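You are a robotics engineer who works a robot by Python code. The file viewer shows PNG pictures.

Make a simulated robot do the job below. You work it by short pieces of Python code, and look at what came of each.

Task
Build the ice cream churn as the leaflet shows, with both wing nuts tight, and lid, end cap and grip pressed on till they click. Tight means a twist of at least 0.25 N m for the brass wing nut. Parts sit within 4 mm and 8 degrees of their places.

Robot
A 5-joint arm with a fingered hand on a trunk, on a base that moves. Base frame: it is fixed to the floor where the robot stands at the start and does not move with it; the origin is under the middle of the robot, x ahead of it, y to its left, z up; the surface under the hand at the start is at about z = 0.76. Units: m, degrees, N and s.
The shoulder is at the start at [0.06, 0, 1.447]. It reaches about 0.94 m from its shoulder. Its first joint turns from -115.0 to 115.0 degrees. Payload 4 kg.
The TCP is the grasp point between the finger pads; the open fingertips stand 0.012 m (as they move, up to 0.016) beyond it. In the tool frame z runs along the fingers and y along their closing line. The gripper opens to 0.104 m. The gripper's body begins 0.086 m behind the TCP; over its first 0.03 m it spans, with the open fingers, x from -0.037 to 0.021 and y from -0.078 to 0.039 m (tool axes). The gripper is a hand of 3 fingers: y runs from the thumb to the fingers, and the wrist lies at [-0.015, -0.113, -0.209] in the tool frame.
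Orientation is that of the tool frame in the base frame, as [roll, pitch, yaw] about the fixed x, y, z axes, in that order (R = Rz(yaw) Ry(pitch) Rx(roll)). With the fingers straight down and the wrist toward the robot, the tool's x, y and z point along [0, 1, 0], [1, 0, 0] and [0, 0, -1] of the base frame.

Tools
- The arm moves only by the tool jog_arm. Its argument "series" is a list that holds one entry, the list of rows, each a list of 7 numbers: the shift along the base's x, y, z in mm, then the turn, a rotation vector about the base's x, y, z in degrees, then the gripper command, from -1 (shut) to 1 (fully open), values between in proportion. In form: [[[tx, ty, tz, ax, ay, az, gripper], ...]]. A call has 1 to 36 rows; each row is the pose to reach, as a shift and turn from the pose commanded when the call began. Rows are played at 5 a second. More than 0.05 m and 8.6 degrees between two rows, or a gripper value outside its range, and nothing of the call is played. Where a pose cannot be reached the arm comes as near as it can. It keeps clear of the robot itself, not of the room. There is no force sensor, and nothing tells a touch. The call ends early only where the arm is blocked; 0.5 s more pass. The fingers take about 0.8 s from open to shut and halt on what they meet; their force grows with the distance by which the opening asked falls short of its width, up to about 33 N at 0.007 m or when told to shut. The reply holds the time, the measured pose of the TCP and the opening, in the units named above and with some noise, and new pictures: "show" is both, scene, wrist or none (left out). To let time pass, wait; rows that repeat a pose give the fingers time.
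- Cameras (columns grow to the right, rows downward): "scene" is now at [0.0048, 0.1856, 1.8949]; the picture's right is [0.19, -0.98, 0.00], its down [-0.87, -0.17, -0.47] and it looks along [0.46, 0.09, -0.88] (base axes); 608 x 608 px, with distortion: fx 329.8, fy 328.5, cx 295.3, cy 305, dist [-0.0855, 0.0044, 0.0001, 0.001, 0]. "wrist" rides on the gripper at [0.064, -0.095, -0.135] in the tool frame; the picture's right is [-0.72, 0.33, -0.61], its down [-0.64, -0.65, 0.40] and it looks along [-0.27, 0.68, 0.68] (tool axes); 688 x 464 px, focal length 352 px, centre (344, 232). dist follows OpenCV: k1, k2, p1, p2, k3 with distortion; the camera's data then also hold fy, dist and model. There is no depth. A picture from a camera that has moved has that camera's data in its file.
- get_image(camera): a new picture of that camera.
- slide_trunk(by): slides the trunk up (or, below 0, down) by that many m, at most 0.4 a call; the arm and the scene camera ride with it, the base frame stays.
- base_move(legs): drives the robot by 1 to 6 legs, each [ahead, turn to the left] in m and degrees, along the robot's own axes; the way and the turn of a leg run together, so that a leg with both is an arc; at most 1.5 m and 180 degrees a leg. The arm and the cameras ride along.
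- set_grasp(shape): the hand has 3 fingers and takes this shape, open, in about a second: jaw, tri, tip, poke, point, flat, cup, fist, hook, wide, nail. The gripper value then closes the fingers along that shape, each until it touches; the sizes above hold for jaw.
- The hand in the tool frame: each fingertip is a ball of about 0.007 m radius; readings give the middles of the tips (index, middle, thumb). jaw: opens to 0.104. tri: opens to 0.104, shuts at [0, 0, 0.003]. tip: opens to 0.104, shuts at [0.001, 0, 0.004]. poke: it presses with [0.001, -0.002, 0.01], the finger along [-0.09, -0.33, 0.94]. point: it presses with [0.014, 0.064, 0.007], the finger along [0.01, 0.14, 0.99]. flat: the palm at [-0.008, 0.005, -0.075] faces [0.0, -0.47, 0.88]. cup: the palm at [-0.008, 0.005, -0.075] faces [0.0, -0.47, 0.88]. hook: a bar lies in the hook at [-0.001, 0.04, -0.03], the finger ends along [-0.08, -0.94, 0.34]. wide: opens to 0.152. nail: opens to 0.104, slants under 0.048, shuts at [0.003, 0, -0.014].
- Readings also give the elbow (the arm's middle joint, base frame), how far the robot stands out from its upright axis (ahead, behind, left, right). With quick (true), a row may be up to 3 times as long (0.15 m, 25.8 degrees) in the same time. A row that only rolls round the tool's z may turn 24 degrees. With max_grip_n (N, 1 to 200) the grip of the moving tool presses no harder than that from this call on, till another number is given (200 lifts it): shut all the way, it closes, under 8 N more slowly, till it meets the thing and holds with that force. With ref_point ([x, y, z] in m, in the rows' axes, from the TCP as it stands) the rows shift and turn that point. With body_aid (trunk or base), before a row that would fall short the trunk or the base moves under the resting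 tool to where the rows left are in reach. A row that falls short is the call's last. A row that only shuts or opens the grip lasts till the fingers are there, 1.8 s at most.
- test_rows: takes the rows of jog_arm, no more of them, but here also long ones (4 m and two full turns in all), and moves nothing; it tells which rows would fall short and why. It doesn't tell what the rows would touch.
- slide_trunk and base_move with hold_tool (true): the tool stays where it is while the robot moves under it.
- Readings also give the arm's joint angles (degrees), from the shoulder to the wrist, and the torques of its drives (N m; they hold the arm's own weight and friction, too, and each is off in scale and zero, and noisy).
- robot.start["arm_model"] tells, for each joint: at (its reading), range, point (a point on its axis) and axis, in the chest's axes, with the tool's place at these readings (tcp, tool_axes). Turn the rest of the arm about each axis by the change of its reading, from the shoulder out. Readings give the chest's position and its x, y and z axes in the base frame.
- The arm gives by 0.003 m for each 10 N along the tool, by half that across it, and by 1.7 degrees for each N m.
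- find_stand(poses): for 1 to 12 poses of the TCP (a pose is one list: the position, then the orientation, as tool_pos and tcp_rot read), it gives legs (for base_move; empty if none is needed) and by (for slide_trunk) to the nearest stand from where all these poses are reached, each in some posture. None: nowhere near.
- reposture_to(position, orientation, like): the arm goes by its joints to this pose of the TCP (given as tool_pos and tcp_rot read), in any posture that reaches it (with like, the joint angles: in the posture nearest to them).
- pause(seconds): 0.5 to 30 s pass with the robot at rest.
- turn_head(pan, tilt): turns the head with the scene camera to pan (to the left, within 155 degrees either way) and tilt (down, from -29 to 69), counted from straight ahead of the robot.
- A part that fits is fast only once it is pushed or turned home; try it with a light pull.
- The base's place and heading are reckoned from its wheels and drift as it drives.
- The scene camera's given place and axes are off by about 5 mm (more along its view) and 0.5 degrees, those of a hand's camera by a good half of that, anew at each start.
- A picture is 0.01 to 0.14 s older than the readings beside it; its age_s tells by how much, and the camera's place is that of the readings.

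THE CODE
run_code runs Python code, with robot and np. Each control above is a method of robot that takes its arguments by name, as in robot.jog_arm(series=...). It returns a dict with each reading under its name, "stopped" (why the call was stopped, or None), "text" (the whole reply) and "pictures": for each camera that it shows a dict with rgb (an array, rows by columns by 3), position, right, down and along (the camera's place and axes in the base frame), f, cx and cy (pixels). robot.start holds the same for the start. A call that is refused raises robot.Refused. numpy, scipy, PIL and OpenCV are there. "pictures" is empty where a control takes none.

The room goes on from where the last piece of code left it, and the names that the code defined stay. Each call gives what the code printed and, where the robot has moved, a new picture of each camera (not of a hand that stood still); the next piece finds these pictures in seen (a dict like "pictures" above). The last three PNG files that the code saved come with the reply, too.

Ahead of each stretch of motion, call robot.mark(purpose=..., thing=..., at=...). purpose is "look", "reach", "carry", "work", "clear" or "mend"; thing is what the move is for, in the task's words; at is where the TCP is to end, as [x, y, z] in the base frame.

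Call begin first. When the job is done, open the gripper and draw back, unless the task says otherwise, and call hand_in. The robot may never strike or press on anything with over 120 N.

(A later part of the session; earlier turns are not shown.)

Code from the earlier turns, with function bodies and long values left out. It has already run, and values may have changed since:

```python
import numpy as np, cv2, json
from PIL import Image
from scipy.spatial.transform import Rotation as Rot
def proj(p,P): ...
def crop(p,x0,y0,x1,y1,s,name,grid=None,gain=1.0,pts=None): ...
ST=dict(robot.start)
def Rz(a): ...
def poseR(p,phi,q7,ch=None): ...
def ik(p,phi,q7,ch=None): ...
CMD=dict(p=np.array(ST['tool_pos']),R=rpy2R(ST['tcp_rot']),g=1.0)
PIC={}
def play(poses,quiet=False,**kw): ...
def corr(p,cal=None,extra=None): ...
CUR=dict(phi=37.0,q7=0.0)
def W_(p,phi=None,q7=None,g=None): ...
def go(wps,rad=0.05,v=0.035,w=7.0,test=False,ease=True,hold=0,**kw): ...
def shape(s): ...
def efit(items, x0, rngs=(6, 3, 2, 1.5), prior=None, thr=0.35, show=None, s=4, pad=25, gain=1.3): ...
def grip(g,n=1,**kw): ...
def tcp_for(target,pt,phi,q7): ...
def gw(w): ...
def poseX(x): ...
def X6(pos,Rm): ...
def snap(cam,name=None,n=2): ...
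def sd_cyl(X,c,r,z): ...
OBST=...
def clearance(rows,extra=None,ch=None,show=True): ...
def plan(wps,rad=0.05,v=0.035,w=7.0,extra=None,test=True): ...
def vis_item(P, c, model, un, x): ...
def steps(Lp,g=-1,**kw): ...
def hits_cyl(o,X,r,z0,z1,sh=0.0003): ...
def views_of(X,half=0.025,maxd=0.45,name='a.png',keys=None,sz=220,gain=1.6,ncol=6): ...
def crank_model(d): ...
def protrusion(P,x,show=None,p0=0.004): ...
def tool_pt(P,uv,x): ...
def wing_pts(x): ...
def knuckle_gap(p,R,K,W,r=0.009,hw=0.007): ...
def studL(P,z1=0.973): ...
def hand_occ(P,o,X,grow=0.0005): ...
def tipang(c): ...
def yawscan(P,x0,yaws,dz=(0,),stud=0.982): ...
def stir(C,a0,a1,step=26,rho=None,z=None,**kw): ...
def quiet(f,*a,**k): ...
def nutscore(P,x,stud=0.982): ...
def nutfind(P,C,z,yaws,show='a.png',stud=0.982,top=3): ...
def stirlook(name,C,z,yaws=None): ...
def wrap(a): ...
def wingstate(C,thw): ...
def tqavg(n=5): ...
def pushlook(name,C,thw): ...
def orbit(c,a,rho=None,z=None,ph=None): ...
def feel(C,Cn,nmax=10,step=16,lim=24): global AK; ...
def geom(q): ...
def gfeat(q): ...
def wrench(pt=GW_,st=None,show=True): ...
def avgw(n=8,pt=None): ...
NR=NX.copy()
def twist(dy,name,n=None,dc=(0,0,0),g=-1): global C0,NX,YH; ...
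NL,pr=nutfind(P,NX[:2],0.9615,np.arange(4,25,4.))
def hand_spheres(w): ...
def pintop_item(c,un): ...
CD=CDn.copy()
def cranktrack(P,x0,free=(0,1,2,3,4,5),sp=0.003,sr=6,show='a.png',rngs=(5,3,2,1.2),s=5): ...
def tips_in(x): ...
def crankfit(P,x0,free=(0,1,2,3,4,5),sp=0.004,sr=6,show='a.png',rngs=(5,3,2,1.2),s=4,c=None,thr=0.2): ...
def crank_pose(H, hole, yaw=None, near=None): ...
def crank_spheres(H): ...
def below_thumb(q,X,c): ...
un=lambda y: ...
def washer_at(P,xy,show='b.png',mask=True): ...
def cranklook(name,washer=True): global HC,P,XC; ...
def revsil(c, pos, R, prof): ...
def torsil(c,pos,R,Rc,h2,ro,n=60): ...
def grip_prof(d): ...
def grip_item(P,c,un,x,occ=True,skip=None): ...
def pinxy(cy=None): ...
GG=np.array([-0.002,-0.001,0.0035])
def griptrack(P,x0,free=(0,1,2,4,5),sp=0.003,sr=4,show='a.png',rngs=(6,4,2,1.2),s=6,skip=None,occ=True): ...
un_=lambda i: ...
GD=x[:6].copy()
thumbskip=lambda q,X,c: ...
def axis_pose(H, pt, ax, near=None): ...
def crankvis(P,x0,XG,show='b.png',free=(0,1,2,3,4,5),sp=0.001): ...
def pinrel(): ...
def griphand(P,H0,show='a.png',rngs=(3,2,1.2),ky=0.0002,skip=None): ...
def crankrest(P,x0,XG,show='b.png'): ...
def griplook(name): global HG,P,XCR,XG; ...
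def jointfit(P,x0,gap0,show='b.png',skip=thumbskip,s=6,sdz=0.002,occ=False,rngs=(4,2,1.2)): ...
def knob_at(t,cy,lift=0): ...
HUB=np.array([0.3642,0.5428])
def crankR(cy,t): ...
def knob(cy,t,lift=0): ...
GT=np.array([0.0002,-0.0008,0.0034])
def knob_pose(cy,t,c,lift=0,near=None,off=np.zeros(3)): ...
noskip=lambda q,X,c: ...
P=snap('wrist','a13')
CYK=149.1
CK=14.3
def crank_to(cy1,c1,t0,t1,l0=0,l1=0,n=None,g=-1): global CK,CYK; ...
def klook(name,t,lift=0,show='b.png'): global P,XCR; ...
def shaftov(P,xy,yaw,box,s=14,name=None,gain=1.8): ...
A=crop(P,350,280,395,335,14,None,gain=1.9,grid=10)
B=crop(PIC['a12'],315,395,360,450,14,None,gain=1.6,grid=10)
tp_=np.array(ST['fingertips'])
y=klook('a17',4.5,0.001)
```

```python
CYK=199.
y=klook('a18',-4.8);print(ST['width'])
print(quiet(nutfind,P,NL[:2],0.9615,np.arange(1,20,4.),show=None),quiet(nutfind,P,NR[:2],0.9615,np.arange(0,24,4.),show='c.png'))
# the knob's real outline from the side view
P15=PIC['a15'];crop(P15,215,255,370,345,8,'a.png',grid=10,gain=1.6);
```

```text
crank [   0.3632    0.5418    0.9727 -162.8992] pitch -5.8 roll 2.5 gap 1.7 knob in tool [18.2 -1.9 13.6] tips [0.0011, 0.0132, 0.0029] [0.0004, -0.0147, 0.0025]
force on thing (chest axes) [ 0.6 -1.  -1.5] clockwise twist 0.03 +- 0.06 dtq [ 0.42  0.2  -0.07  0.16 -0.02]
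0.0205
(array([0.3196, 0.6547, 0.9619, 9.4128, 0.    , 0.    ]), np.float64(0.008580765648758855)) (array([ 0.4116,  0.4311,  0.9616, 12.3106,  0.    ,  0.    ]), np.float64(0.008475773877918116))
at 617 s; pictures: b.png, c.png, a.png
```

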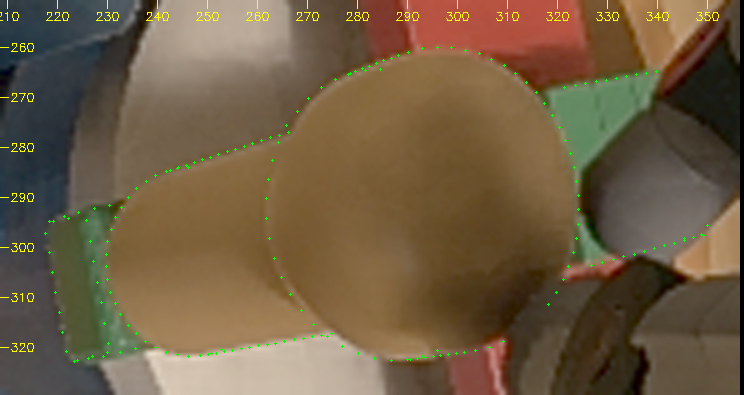

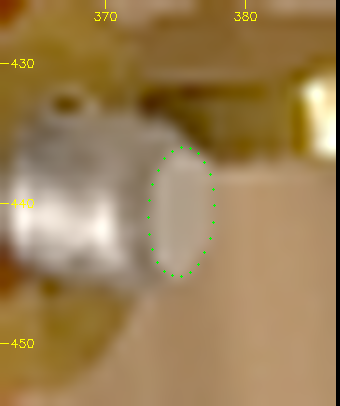

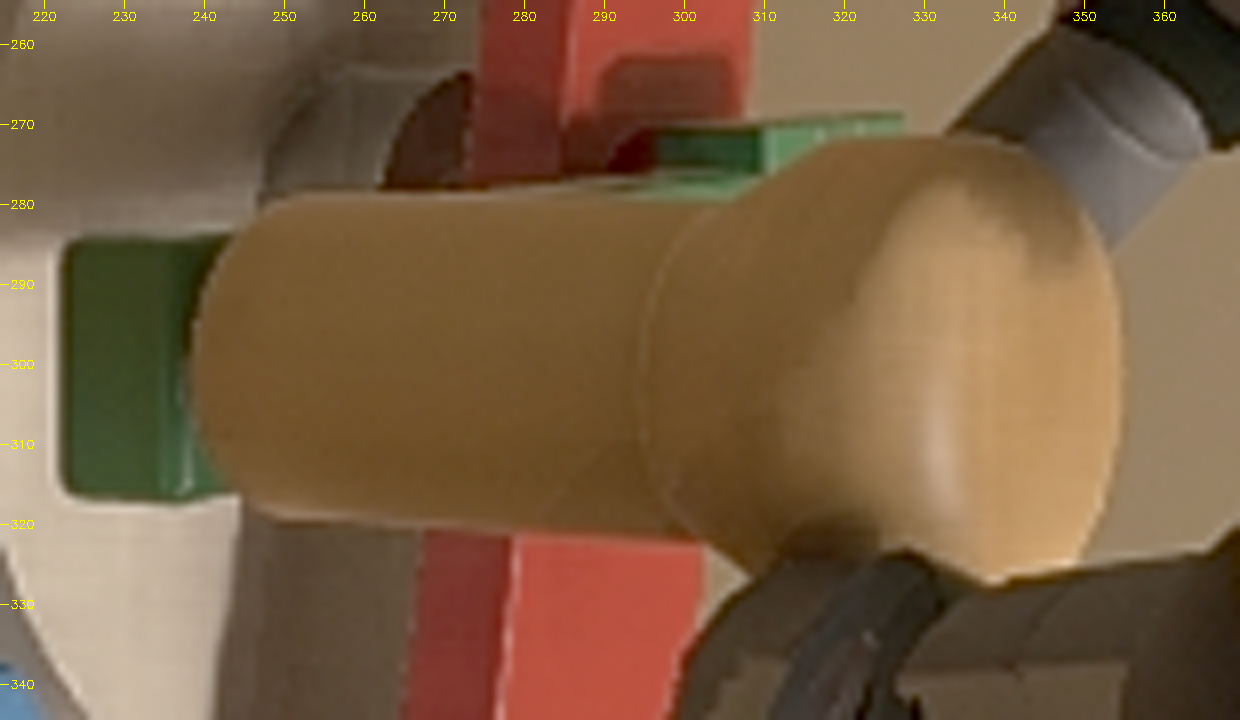

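```python
CYK=197.6;TK=-4.8
def crank_frame(cy,t,lift=0):
    R=crankR(cy,t);return np.r_[HUB,0.9755+0.012*abs(np.sin(np.radians(t)))+lift]-R[:,2]*0.006,R
HN=(np.array([-0.0024,-0.0005,0.0035+0.037]),np.diag([1.,-1,-1]))
def neck_pose(cy,t,lift=0,off=np.zeros(3),near=None):
    pos,R=crank_frame(cy,t,lift);p,a0,a1=axis_pose(HN,pos+R@[0.074,0,0.012]+off,R[:,2],near);return p,(a0,a1)
p,a=neck_pose(CYK,TK,near=(42,0));print(p,a,ik(p,*a));ax=crank_frame(CYK,TK)[1][:,2]
OBST['knob']=lambda X:sd_cyl(X,knob(CYK,TK)[:2],0.015,1.033)
hov=p+ax*0.038
wps=[W_(CMD['p']+[0,0,0.014],None,None,gw(0.02)),W_(hov,*a,gw(0.05))];plan(wps,rad=0.012);clearance([(hov,poseR(hov,*a)[0],1)])
for t in (0,5): print(neck_pose(CYK,t,near=a))
```

```text
[0.289  0.5215 1.0166] (np.float64(41.42263160114205), np.float64(-2.9578981623059994)) [-25.4073  67.9245 137.5425 -66.8896  -2.9579]
{'knob': (6, 0, 8)}
5 rows; every row is in reach
{'knob': (39, 0, 8)}
(array([0.2926, 0.5226, 1.022 ]), (np.float64(36.99730570569182), np.float64(-0.01403644152825358)))
(array([0.2968, 0.524 , 1.0293]), (np.float64(32.279609375387096), np.float64(2.904371369088963)))
at 617 s; pictures: scene, wrist
```

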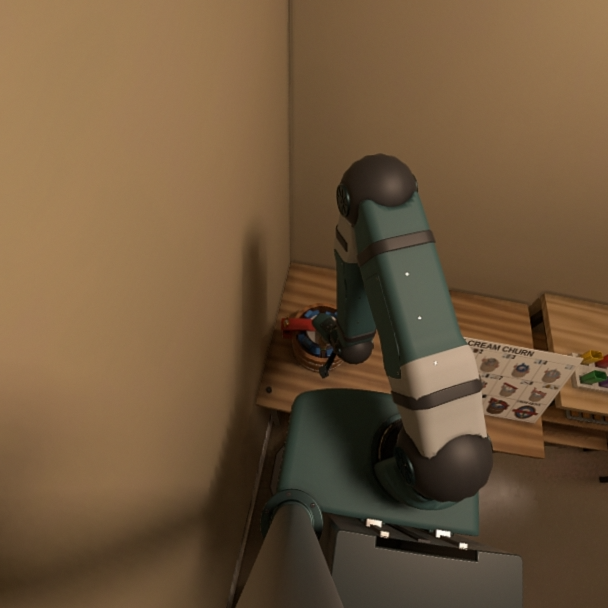

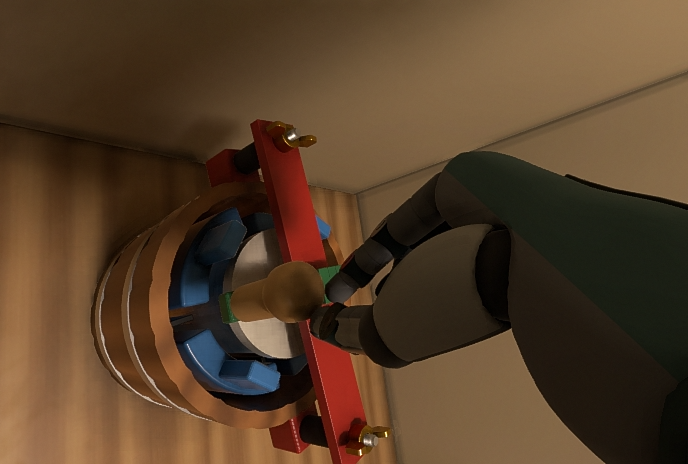

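```python
robot.mark(purpose='mend',thing='grip',at=[float(v) for v in p])
go(wps,rad=0.012);shape('jaw')
OFFN=np.array([-0.0005,0.0016,-0.003]);p,a=neck_pose(CYK,TK,off=OFFN,near=a)
go([W_(p+ax*0.022,*a,gw(0.056)),W_(p,*a,gw(0.044))],rad=0.01,v=0.013)
y=klook('a19',TK);pos,R=poseX(y[:6]);ft=pos+R@[0.074,0,0.012];print('neck in tool',np.round(P['tR'].T@(ft+R[:,2]*0.037-P['tp'])*1e3,1),'axis in tool',np.round(P['tR'].T@R[:,2],3))
```

```text
t 618.6 tcp [0.2868 0.5173 1.0573] err mm [ 0.9 -3.2  2.8] rot [-0.2 -0.1 -0.2] w 0.0481 q [-25.2  59.9 143.6 -64.8  -3.3] phi 41.3 tq [ -0.09 -13.94   2.22  -0.73  -0.03] ch [-0.02289, 0.28251, 1.4603] stop None
jaw 0.0943 [[0.0062, 0.0569, 0.0037], [-0.011, 0.0544, 0.0039], [0.0, -0.0597, 0.0016]]
t 621.2 tcp [0.2883 0.5204 1.0168] err mm [-0.1 -2.7  3.2] rot [-0.2 -0.1 -0.2] w 0.0463 q [-25.4  67.9 137.7 -66.9  -3.2] phi 41.3 tq [  0.57 -14.57   2.67  -0.77   0.02] ch [-0.02289, 0.28241, 1.4603] stop None
crank [   0.3626    0.5441    0.9709 -161.9633] pitch -5.0 roll 2.3 gap 0.8 knob in tool [ 2.  -0.  -7.6] tips [0.0061, 0.0301, 0.0038] [-0.0009, -0.0312, 0.0026]
force on thing (chest axes) [ 0.4 -0.5 -0.3] clockwise twist 0.06 +- 0.07 dtq [ 0.27 -0.56 -0.11  0.06  0.02]
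neck in tool [ 1.7 -0.2  3.2] axis in tool [ 0.034  0.011 -0.999]
at 621 s; pictures: scene, wrist, b.png
```

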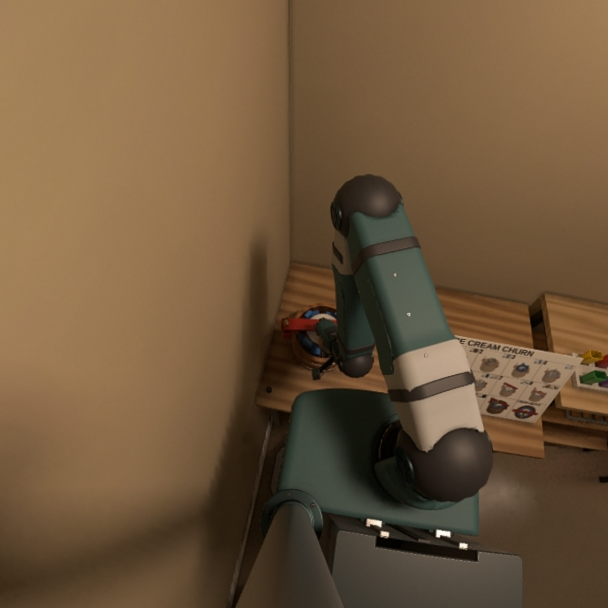

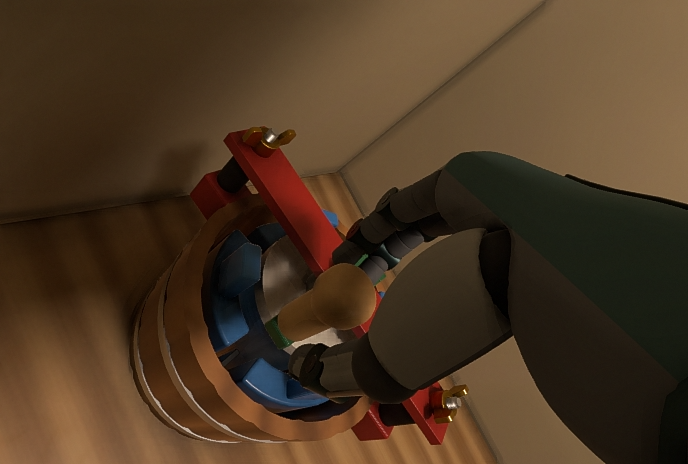

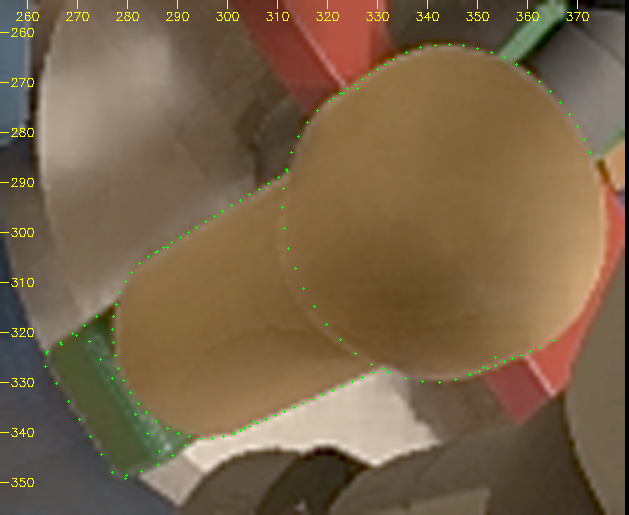

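```python
OFFN=OFFN+CMD['R'][:,0]*0.0035
p,a=neck_pose(CYK,TK,off=OFFN,near=a)
play([(p,poseR(p,*a)[0],gw(0.036))],quiet=True);CUR['phi'],CUR['q7']=a
grip(-1,max_grip_n=10);print(ST['fingertips']);w0=wrench(GG)
def neck_to(cy1,t1,l0=0,l1=0,n=3):
    global CYK,TK
    rows=[];a=(CUR['phi'],CUR['q7'])
    for s in np.linspace(0,1,n+1)[1:]:
        p,a=neck_pose(CYK+(cy1-CYK)*s,TK+(t1-TK)*s,l0+(l1-l0)*s,OFFN,a);rows.append((p,poseR(p,*a)[0],-1))
    play(rows);CUR['phi'],CUR['q7']=a;CYK,TK=cy1,t1
y=klook('a20',TK,show='a.png')
```

```text
t 623.0 tcp [0.2876 0.5236 1.0166] err mm [ 1.5 -2.   3.1] rot [-0.1 -0.  -0.3] w 0.0187 q [-25.9  67.9 137.6 -66.9  -3.2] phi 41.4 tq [ -0.05 -14.21   2.88  -0.55   0.03] ch [-0.02269, 0.28251, 1.4602] stop None
[[0.0063, 0.016, 0.0035], [-0.0105, 0.0152, 0.0032], [-0.0005, -0.0195, 0.0034]]
force on thing (chest axes) [-0.7  0.8 -1.3] clockwise twist -0.01 +- 0.07 dtq [-0.35 -0.18  0.11  0.28  0.02]
crank [   0.3637    0.5406    0.9711 -163.5874] pitch -4.3 roll 2.3 gap -0.1 knob in tool [-2.7 -0.9 -7.9] tips [0.0063, 0.016, 0.0035] [-0.0005, -0.0195, 0.0034]
force on thing (chest axes) [-0.7  0.8 -1.3] clockwise twist -0.01 +- 0.07 dtq [-0.35 -0.18  0.11  0.28  0.02]
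at 623 s; pictures: scene, wrist, a.png
```

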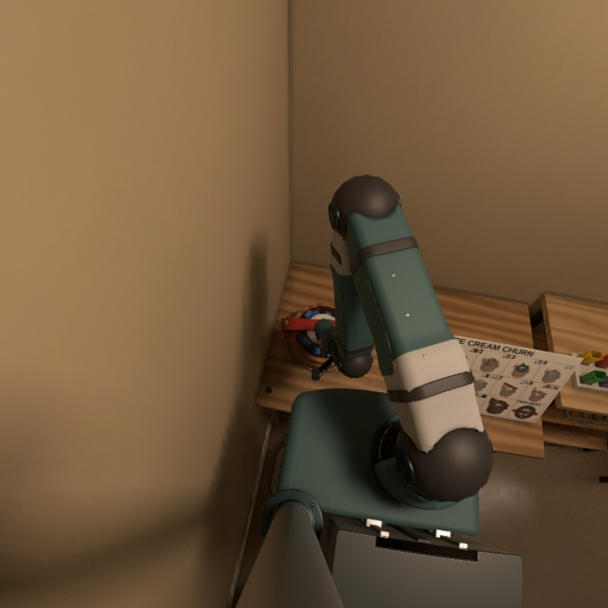

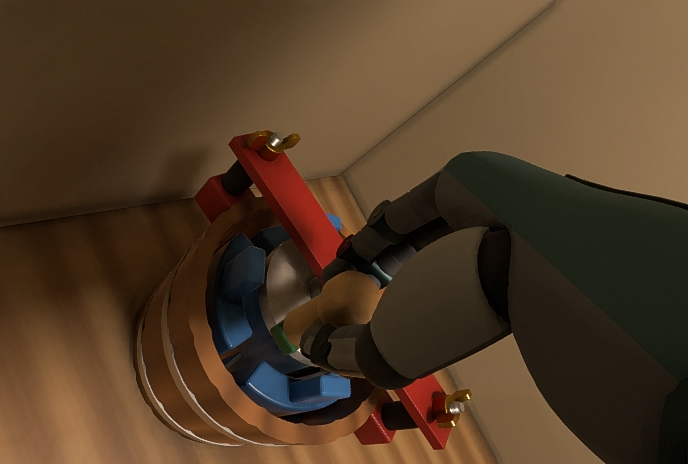

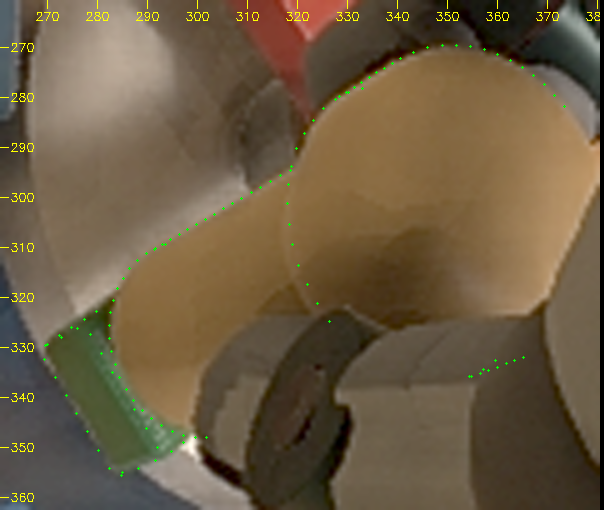

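```python
robot.mark(purpose='work',thing='grip',at=[float(v) for v in neck_pose(200,4.5,0.003,OFFN)[0]])
neck_to(200,1.5,n=3);y=klook('a21',1.5,show='a.png')
ims=[crop(PIC[k],255,295,325,365,9,None,grid=10,gain=1.8) for k in ['a20','a21']];Image.fromarray(np.hstack(ims)).save('b.png')
```

```text
t 624.1 tcp [0.2928 0.522  1.0237] err mm [ 0.9 -2.3  2.5] rot [-0.1 -0.1 -0.1] w 0.0146 q [-24.8  62.9 137.2 -55.7   0.5] phi 35.6 tq [ -0.03 -14.25   2.95  -0.53  -0.05] ch [-0.02259, 0.28251, 1.4602] stop None
crank [   0.3596    0.543     0.9799 -158.0865] pitch 1.4 roll -0.6 gap -0.7 knob in tool [ -4.8  -4.4 -16.3] tips [0.0062, 0.0104, 0.0033] [-0.0002, -0.0152, 0.0026]
force on thing (chest axes) [-1.8 -0.1  1.4] clockwise twist -0.09 +- 0.06 dtq [-0.33 -0.05  0.84  0.23 -0.06]
at 624 s; pictures: scene, wrist, a.png, b.png
```

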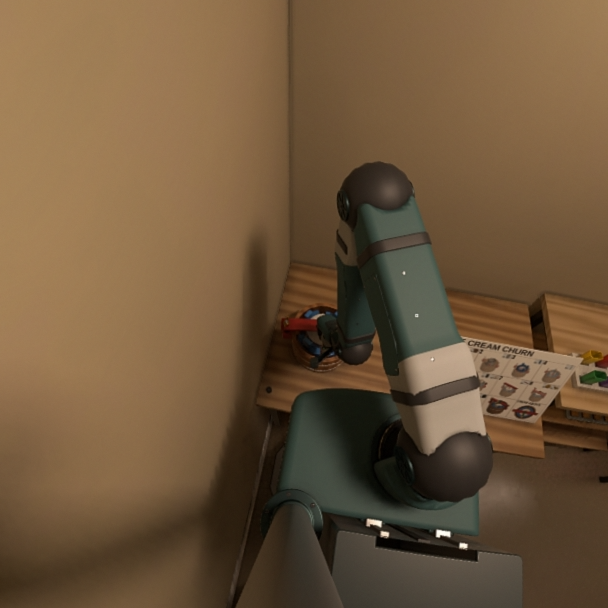

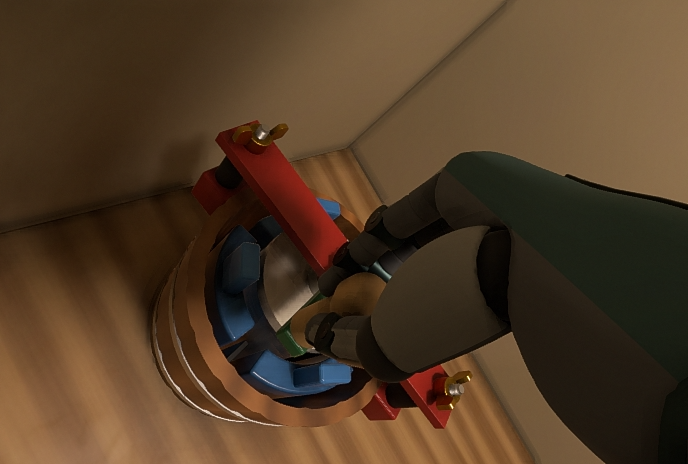

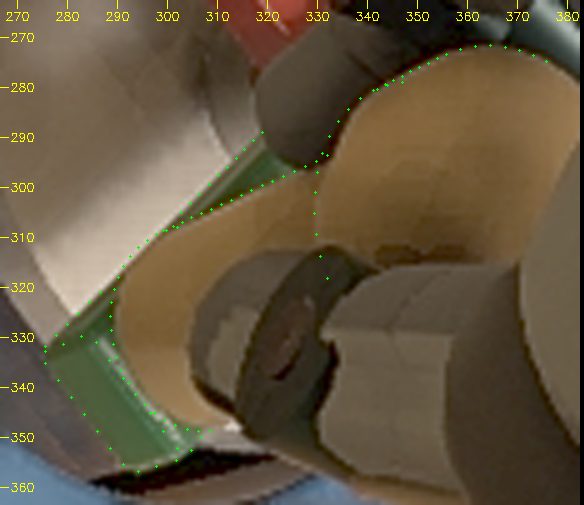

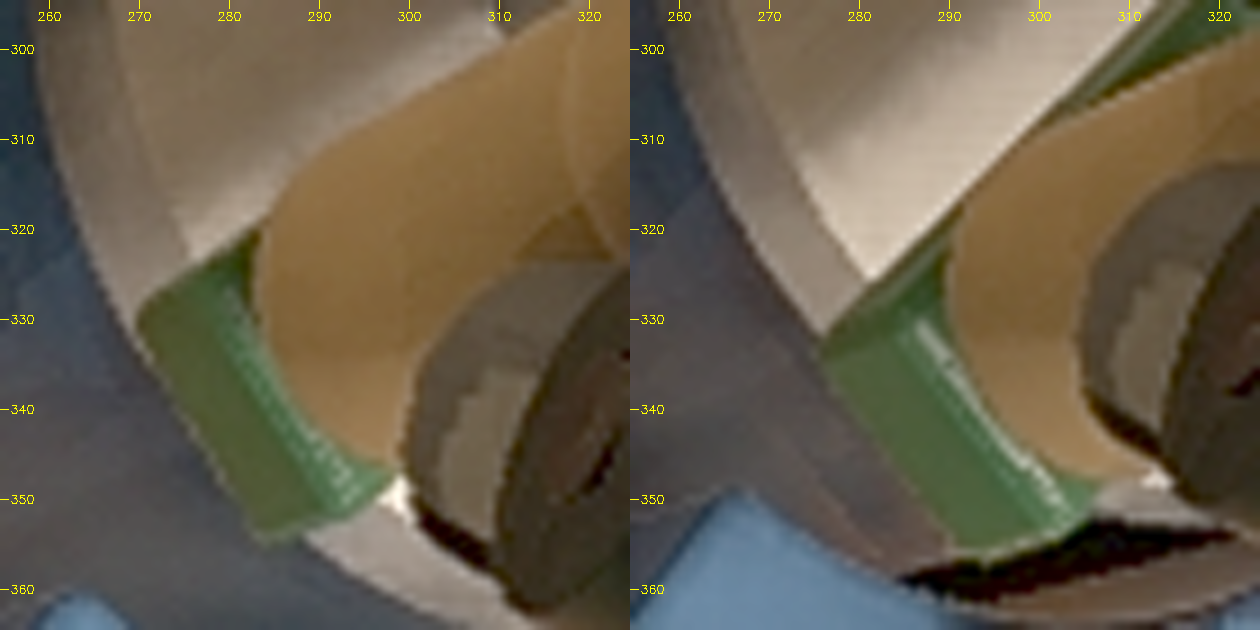

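```python
print(ST['fingertips'],ST['width'])
P=snap('wrist','a22');crop(P,255,230,405,385,7,'a.png',grid=10,gain=1.9)
c=corr(P)
for z0,pt in [(0.972,5),(0.976,2),(0.98,1)]:
    R=crankR(201,pt);x0=X6(np.r_[HUB,z0],R);y0=np.r_[x0,0.0003]
    # hub held on the shaft's axis
    unc=lambda v:(np.r_[HUB,v[0]],crankR(v[1],v[2])@Rot.from_euler('x',v[3],degrees=True).as_matrix(),CD)
    def ung(v):
        pos,R,_=unc(v);return pos+R@[0.074,0,CD[3]+v[4]],R,GD
    v=np.array([z0,201,pt,0,0.0003]);v0=v.copy()
    sk=lambda q,X,c:((q[:,2]>0.03)&(q[:,2]<0.044))|(proj(c,X)[:,0]>376)|((proj(c,X)[:,1]>308)&(proj(c,X)[:,0]>303))
    for k in range(3):
        gp,gR,_=ung(v);og=gR.T@(c['position']-gp);it=vis_item(P,c,crank_model,unc,v);X=it[1](v)[0];uv=proj(c,X);ok=~hits_cyl(og,(X-gp)@gR,0.012,-0.001,0.056)&(uv[:,0]<318)
        v=quiet(efit,[(c,lambda v:tuple(a[ok] for a in it[1](v))),grip_item(P,c,ung,v,False,sk)],v,rngs=(7,4,2,1.2) if k==0 else (1.5,1.2),prior=lambda v:(v-v0)/[0.005,4,4,3,0.003]*0.5,show='b.png' if k==2 else None,s=7,pad=8,gain=1.8,thr=0.15)
    gp,gR,_=ung(v);print(np.round(v,4),'foot in tool',np.round(P['tR'].T@(gp-P['tp'])*1e3,1),'axis',np.round(P['tR'].T@gR[:,2],3))
```

```text
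[[0.0062, 0.0104, 0.0033], [-0.011, 0.0141, 0.0037], [-0.0002, -0.0152, 0.0026]] 0.0146
[  0.9675 201.8599   3.9205  -0.4839   0.0004] foot in tool [-7.3  0.2 39.7] axis [-0.023  0.038 -0.999]
[  0.9677 201.8465   3.8102  -0.4666   0.0004] foot in tool [-7.3  0.2 39.6] axis [-0.022  0.037 -0.999]
[  0.9677 201.8472   3.816   -0.4675   0.0004] foot in tool [-7.3  0.2 39.6] axis [-0.022  0.037 -0.999]
at 624 s; pictures: a.png, b.png
```

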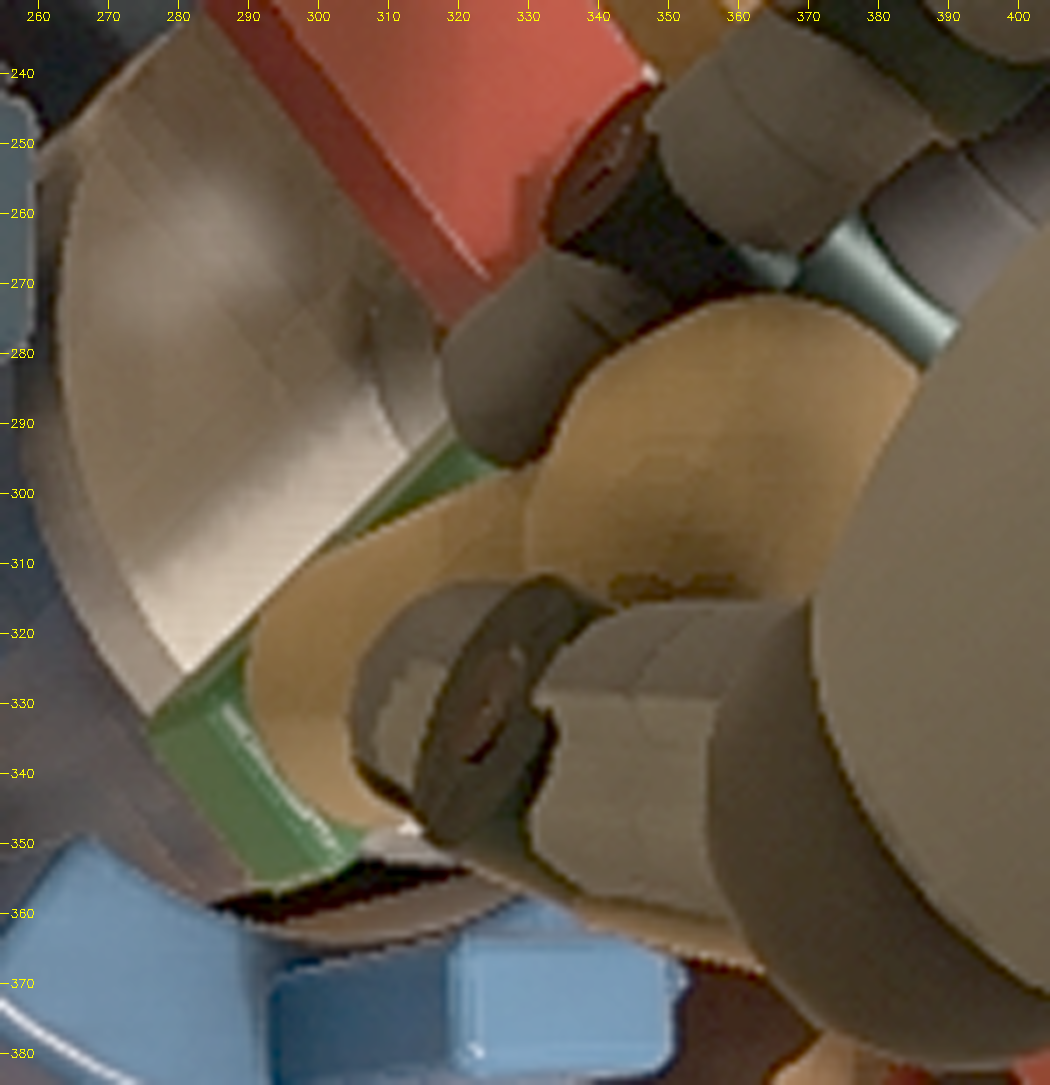

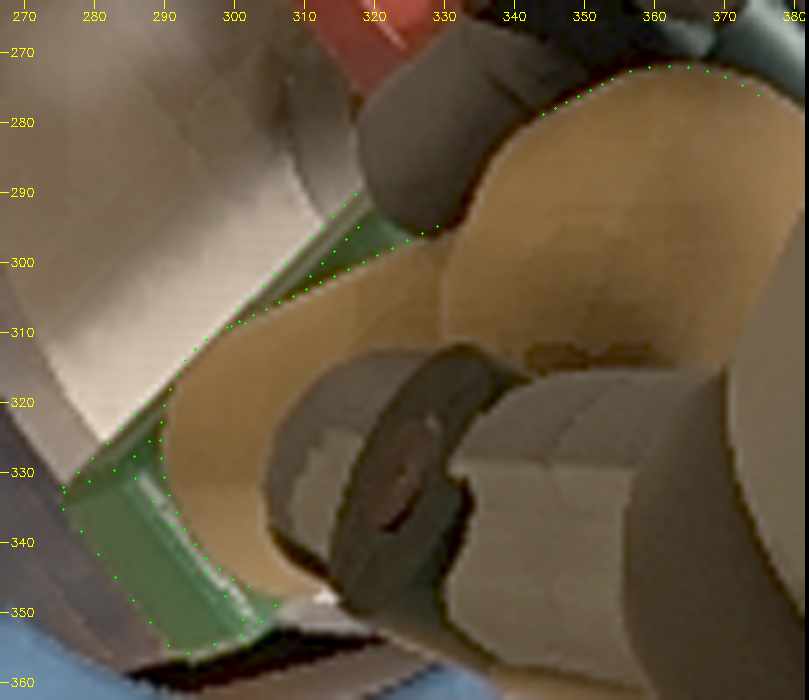

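```python
def axfit(name,v0,show='b.png'):
    global P
    P=snap('wrist',name);c=corr(P);v=np.array(v0,float);v0=v.copy()
    unc=lambda v:(np.r_[HUB,v[0]],crankR(v[1],v[2])@Rot.from_euler('x',v[3],degrees=True).as_matrix(),CD)
    def ung(v):
        pos,R,_=unc(v);return pos+R@[0.074,0,CD[3]+v[4]],R,GD
    sk=lambda q,X,c:((q[:,2]>0.03)&(q[:,2]<0.044))|(proj(c,X)[:,0]>376)|((proj(c,X)[:,1]>308)&(proj(c,X)[:,0]>300))
    for k in range(3):
        gp,gR,_=ung(v);og=gR.T@(c['position']-gp);it=vis_item(P,c,crank_model,unc,v);X=it[1](v)[0];uv=proj(c,X);ok=~hits_cyl(og,(X-gp)@gR,0.012,-0.001,0.056)&(uv[:,0]<318)
        v=quiet(efit,[(c,lambda v:tuple(a[ok] for a in it[1](v))),grip_item(P,c,ung,v,False,sk)],v,rngs=(8,5,3,2,1.2) if k==0 else (1.5,1.2),prior=lambda v:(v-v0)/[0.005,4,4,3,0.003]*0.5,show=show if k==2 else None,s=7,pad=8,gain=1.8,thr=0.15)
    gp,gR,_=ung(v);print('hub z %.4f yaw %.1f pitch %.1f roll %.1f gap %.1f'%(*v[:4],v[4]*1e3),'foot z %.4f'%gp[2],'foot in tool',np.round(P['tR'].T@(gp-P['tp'])*1e3,1),ST['fingertips']);wrench(GG);return v
VC=v.copy();p0=CMD['p']-CMD['R'][:,0]*0.003+np.r_[0.0012*np.array([np.cos(np.radians(22)),np.sin(np.radians(22))]),0]
steps([p0+[0,0,0.0005],p0+[0,0,0.003],p0+[0,0,0.005]],g=gw(0.0125))
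VC=axfit('a23',VC+[0.002,0,1,0,0])
```

```text
t 625.1 tcp [0.2955 0.5204 1.0288] err mm [ 0.7 -2.   2.7] rot [-0.1 -0.3  0.1] w 0.0117 q [-24.3  61.8 137.6 -55.1   0.4] phi 35.7 tq [  0.19 -14.82   2.46  -0.73   0.07] ch [-0.02269, 0.28241, 1.4602] stop None
hub z 0.9668 yaw 203.0 pitch 7.3 roll -2.5 gap 0.3 foot z 0.9874 foot in tool [-6.6 -1.  41.2] [[0.0062, 0.0088, 0.0042], [-0.0109, 0.0149, 0.0037], [0.0008, -0.0157, 0.0032]]
force on thing (chest axes) [-1.1 -0.   2. ] clockwise twist 0.05 +- 0.06 dtq [-0.11 -0.64  0.44  0.03  0.06]
at 626 s; pictures: scene, wrist, b.png
```

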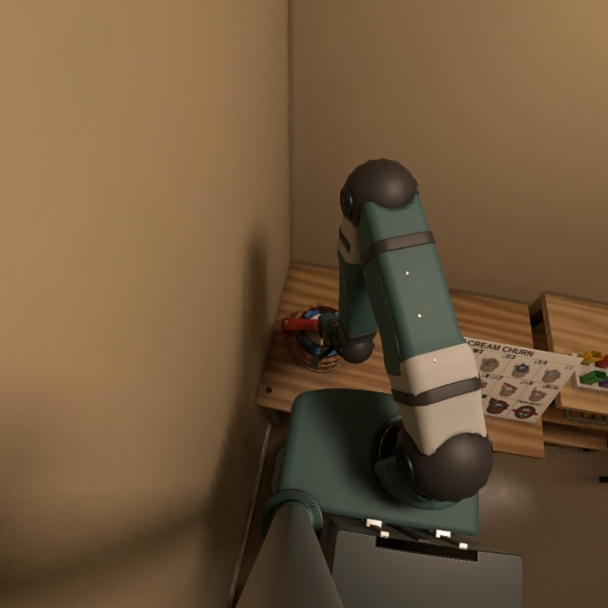

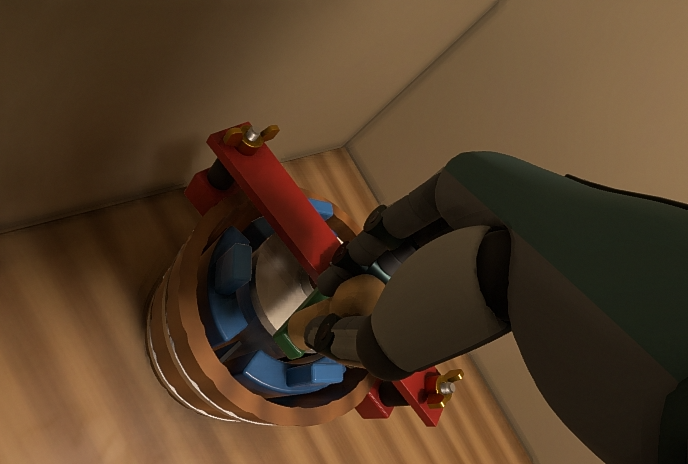

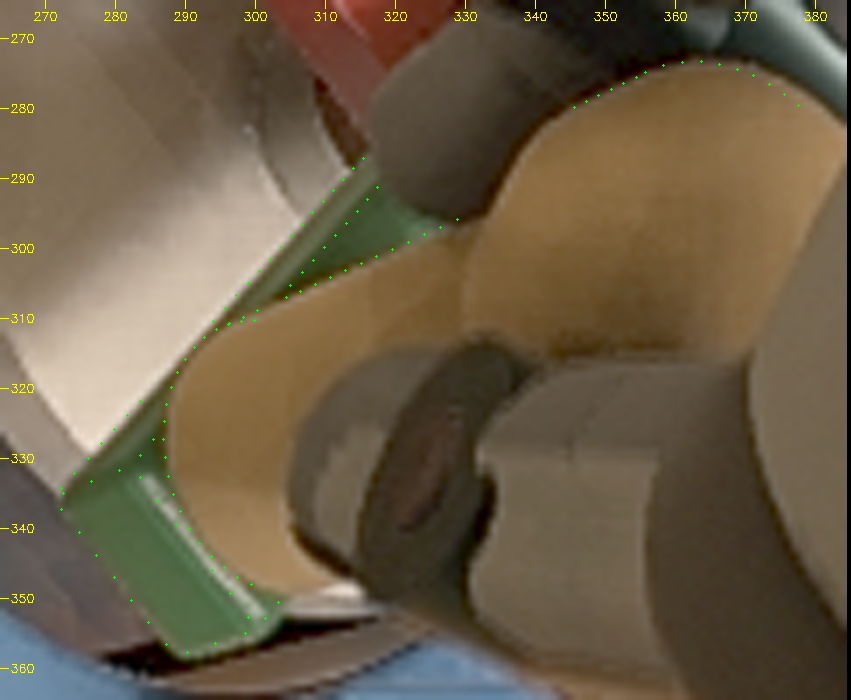

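```python
p0=CMD['p'].copy()
steps([p0+[0,0,0.002],p0+[0,0,0.004]],g=gw(0.0125))
VC=axfit('a24',VC+[0.003,0,0,0,0])
ims=[crop(PIC[k],255,255,345,365,6,None,grid=10,gain=1.8) for k in ['a22','a23','a24']];Image.fromarray(np.hstack(ims)).save('a.png')
```

```text
t 626.9 tcp [0.2959 0.5188 1.0316] err mm [ 1.1 -3.6  1.5] rot [-0.3 -0.2 -0.1] w 0.0127 q [-24.1  61.2 138.2 -54.9   0.3] phi 35.5 tq [  0.25 -14.76   2.9   -0.62   0.01] ch [-0.02259, 0.28251, 1.4602] stop None
hub z 0.9699 yaw 205.2 pitch 6.2 roll -2.7 gap -0.5 foot z 0.9883 foot in tool [-7.7 -0.8 43.6] [[0.0062, 0.0088, 0.0042], [-0.011, 0.0153, 0.0047], [0.0008, -0.0157, 0.0032]]
force on thing (chest axes) [-1.7 -0.7  2.8] clockwise twist -0.00 +- 0.06 dtq [-0.05 -0.65  0.88  0.14  0.01]
at 628 s; pictures: scene, wrist, b.png, a.png
```

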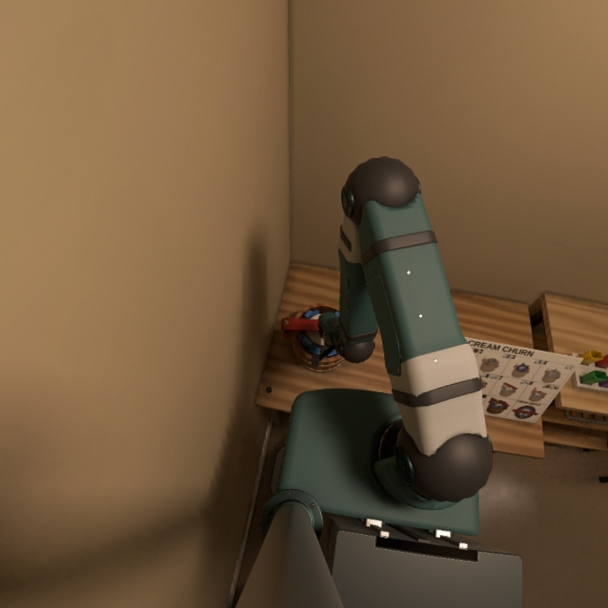

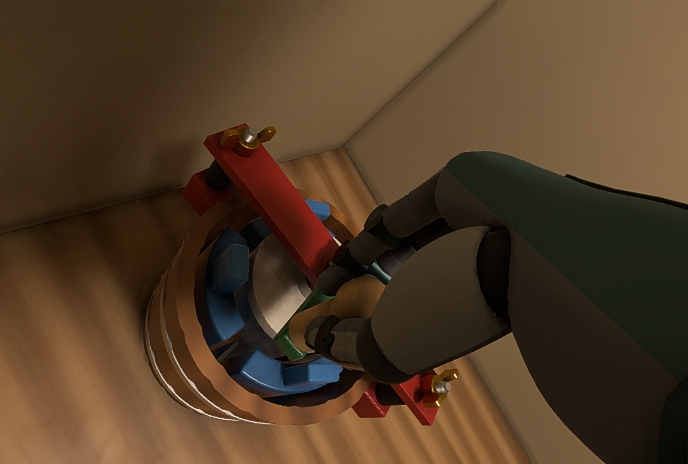

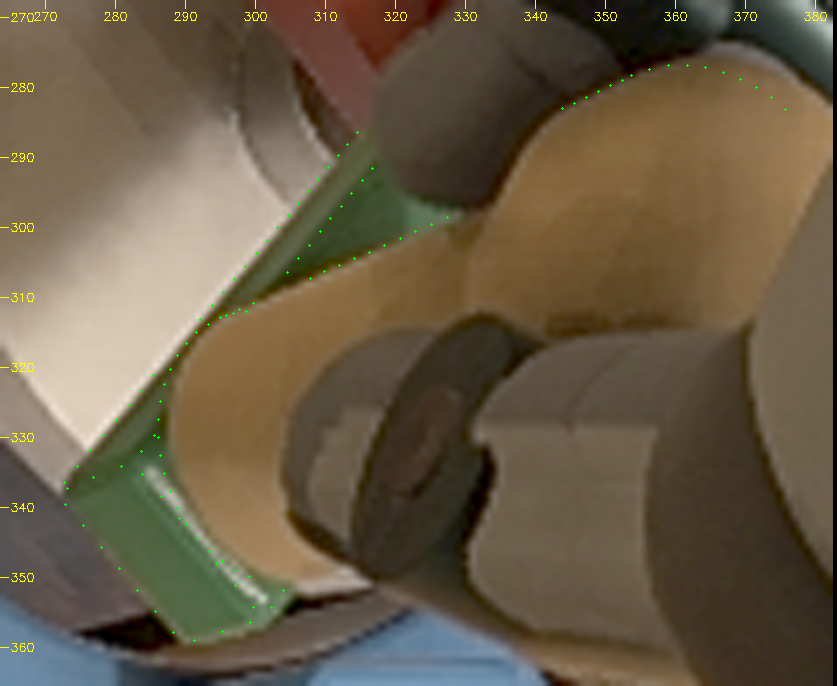

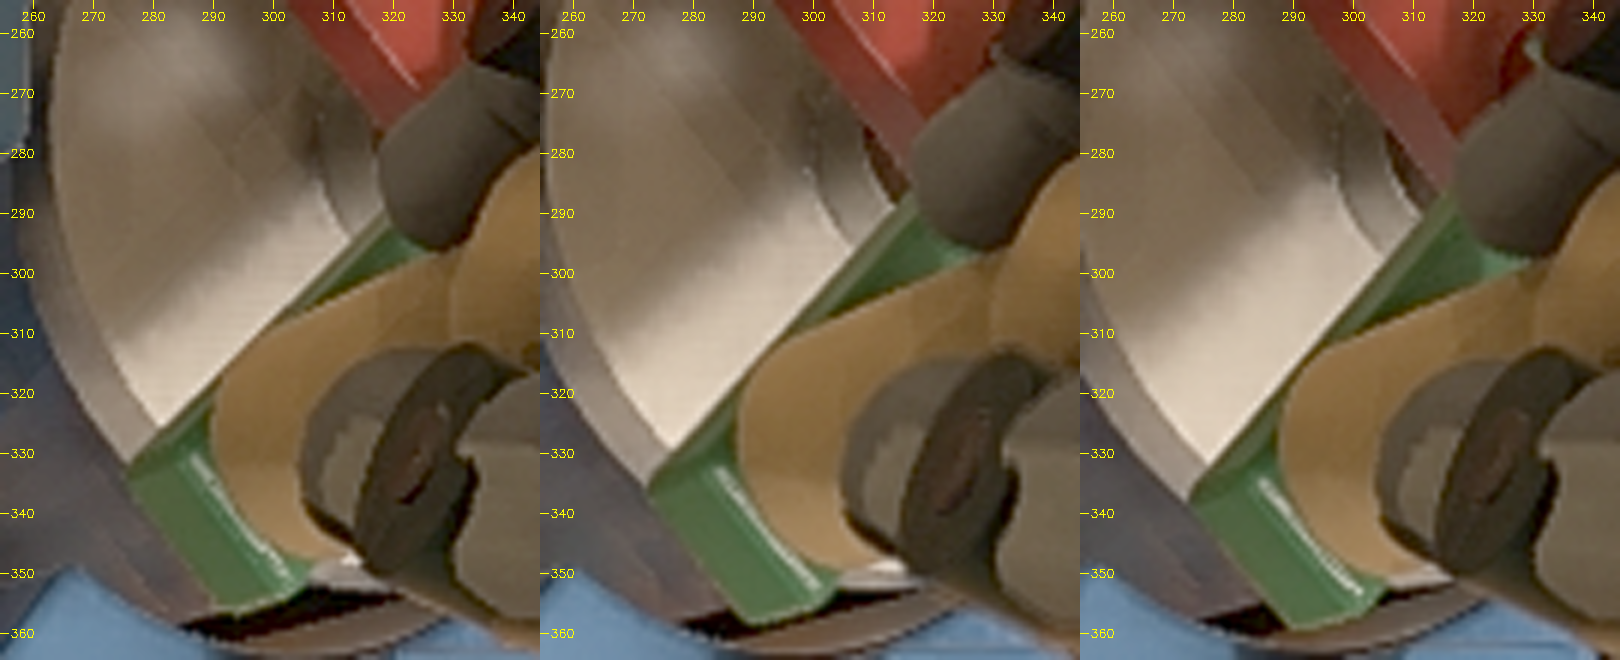

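```python
HN=(np.array([-0.0077,-0.0008,0.0436]),np.diag([1.,-1,-1]));OFFN=np.array([-0.0008,0.0026,-0.0028])
rows=[];a=(CUR['phi'],CUR['q7'])
pe,ae=neck_pose(202.2,-4.6,0,OFFN,a);print(pe-CMD['p'],ae)
ae=(ae[0]-1.0,ae[1]);pos,R=crank_frame(202.2,-4.6);pe=tcp_for(pos+R@[0.074,0,0.012]+OFFN,HN[0],*ae)
p0=CMD['p'].copy()
for s in (0.15,0.4,0.65,0.88,1):
    aa=np.array(a)+(np.array(ae)-a)*s;p=p0+(pe-p0)*s;rows.append((p,poseR(p,*aa)[0],gw(0.0125)))
robot.mark(purpose='work',thing='crank',at=[float(v) for v in pe])
play(rows);CUR['phi'],CUR['q7']=ae
VC=axfit('a25',[0.9705,202.2,-4.6,0,0.0003])
```

```text
[-0.0079 -0.0001 -0.0131] (np.float64(41.3662004137604), np.float64(-2.294704092203637))
t 629.1 tcp [0.2897 0.5192 1.0187] err mm [ 2.2 -3.6  1.6] rot [-0.2 -0.2 -0.3] w 0.0126 q [-25.2  66.8 138.  -65.2  -2.7] phi 40.4 tq [  0.27 -14.43   3.36  -0.53   0.01] ch [-0.02259, 0.28241, 1.4602] stop None
hub z 0.9656 yaw 205.4 pitch 1.0 roll 1.3 gap 0.8 foot z 0.9787 foot in tool [-9.8 -1.6 40.1] [[0.0052, 0.0079, 0.0027], [-0.0113, 0.0146, 0.0036], [0.0008, -0.0157, 0.0032]]
force on thing (chest axes) [-1.3 -0.5  0.5] clockwise twist 0.01 +- 0.07 dtq [-0.03 -0.41  0.68  0.29 -0.  ]
at 629 s; pictures: scene, wrist, b.png
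```

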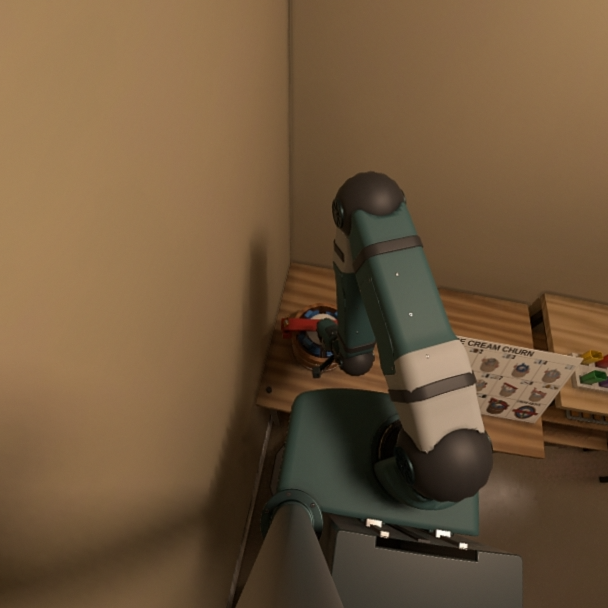

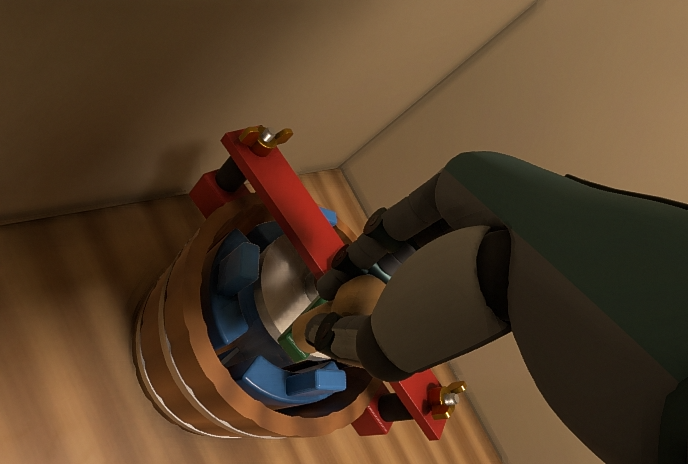

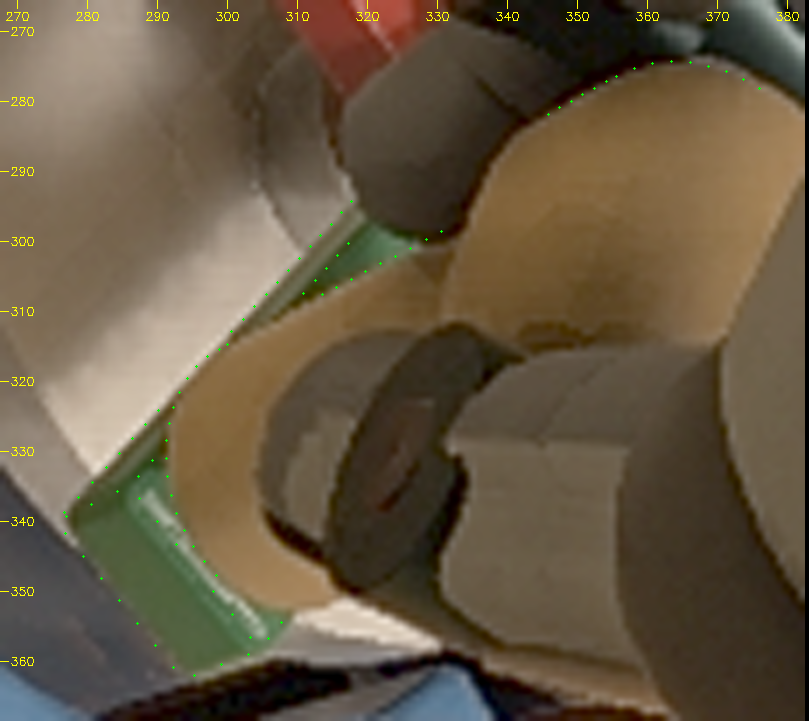

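```python
p0=CMD['p']+np.array([-0.0022,0.003,-0.0015])
steps([p0],g=gw(0.0125),quiet=True)
robot.mark(purpose='clear',thing='grip',at=[float(v) for v in p0+[0,0,0.04]])
steps([p0,p0+[0,0,0.001]],g=gw(0.046),quiet=True)
ax=crank_frame(202,-4)[1][:,2];go([W_(p0+ax*0.04)],v=0.02)
CYK=202.5;y=klook('a26',-4.8)
print(quiet(nutfind,P,NL[:2],0.9615,np.arange(1,20,4.),show=None)[0],quiet(nutfind,P,NR[:2],0.9615,np.arange(0,24,4.),show=None)[0])
views_of([0.15,0.655,0.77],half=0.035,maxd=0.7,name='c.png',sz=260,ncol=5)
```

```text
t 632.5 tcp [0.2836 0.5216 1.0585] err mm [ 0.8 -3.2  3. ] rot [-0.1 -0.1 -0.4] w 0.046 q [-26.   59.  143.5 -62.8  -2.4] phi 40.3 tq [  0.5  -13.58   2.27  -0.73   0.  ] ch [-0.02279, 0.28251, 1.4602] stop None
crank [   0.363     0.5434    0.9723 -156.746 ] pitch -5.0 roll -0.6 gap -0.1 knob in tool [-11.1  -3.5  34.1] tips [0.0057, 0.03, 0.004] [-0.0007, -0.0311, 0.003]
force on thing (chest axes) [ 0.4 -0.4 -0.9] clockwise twist 0.02 +- 0.07 dtq [ 0.2  -0.09 -0.12  0.09 -0.01]
[0.3197 0.6554 0.9613 9.541  0.     0.    ] [ 0.4123  0.4321  0.9614 12.5426  0.      0.    ]
['D4', 'D5', 'D6', 'D7', 'D8', 'D9', 'D10', 'D11', 'F4', 'F6', 'F7', 'U1', 'U3', 'U3b']
at 633 s; pictures: scene, wrist, b.png, c.png
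```

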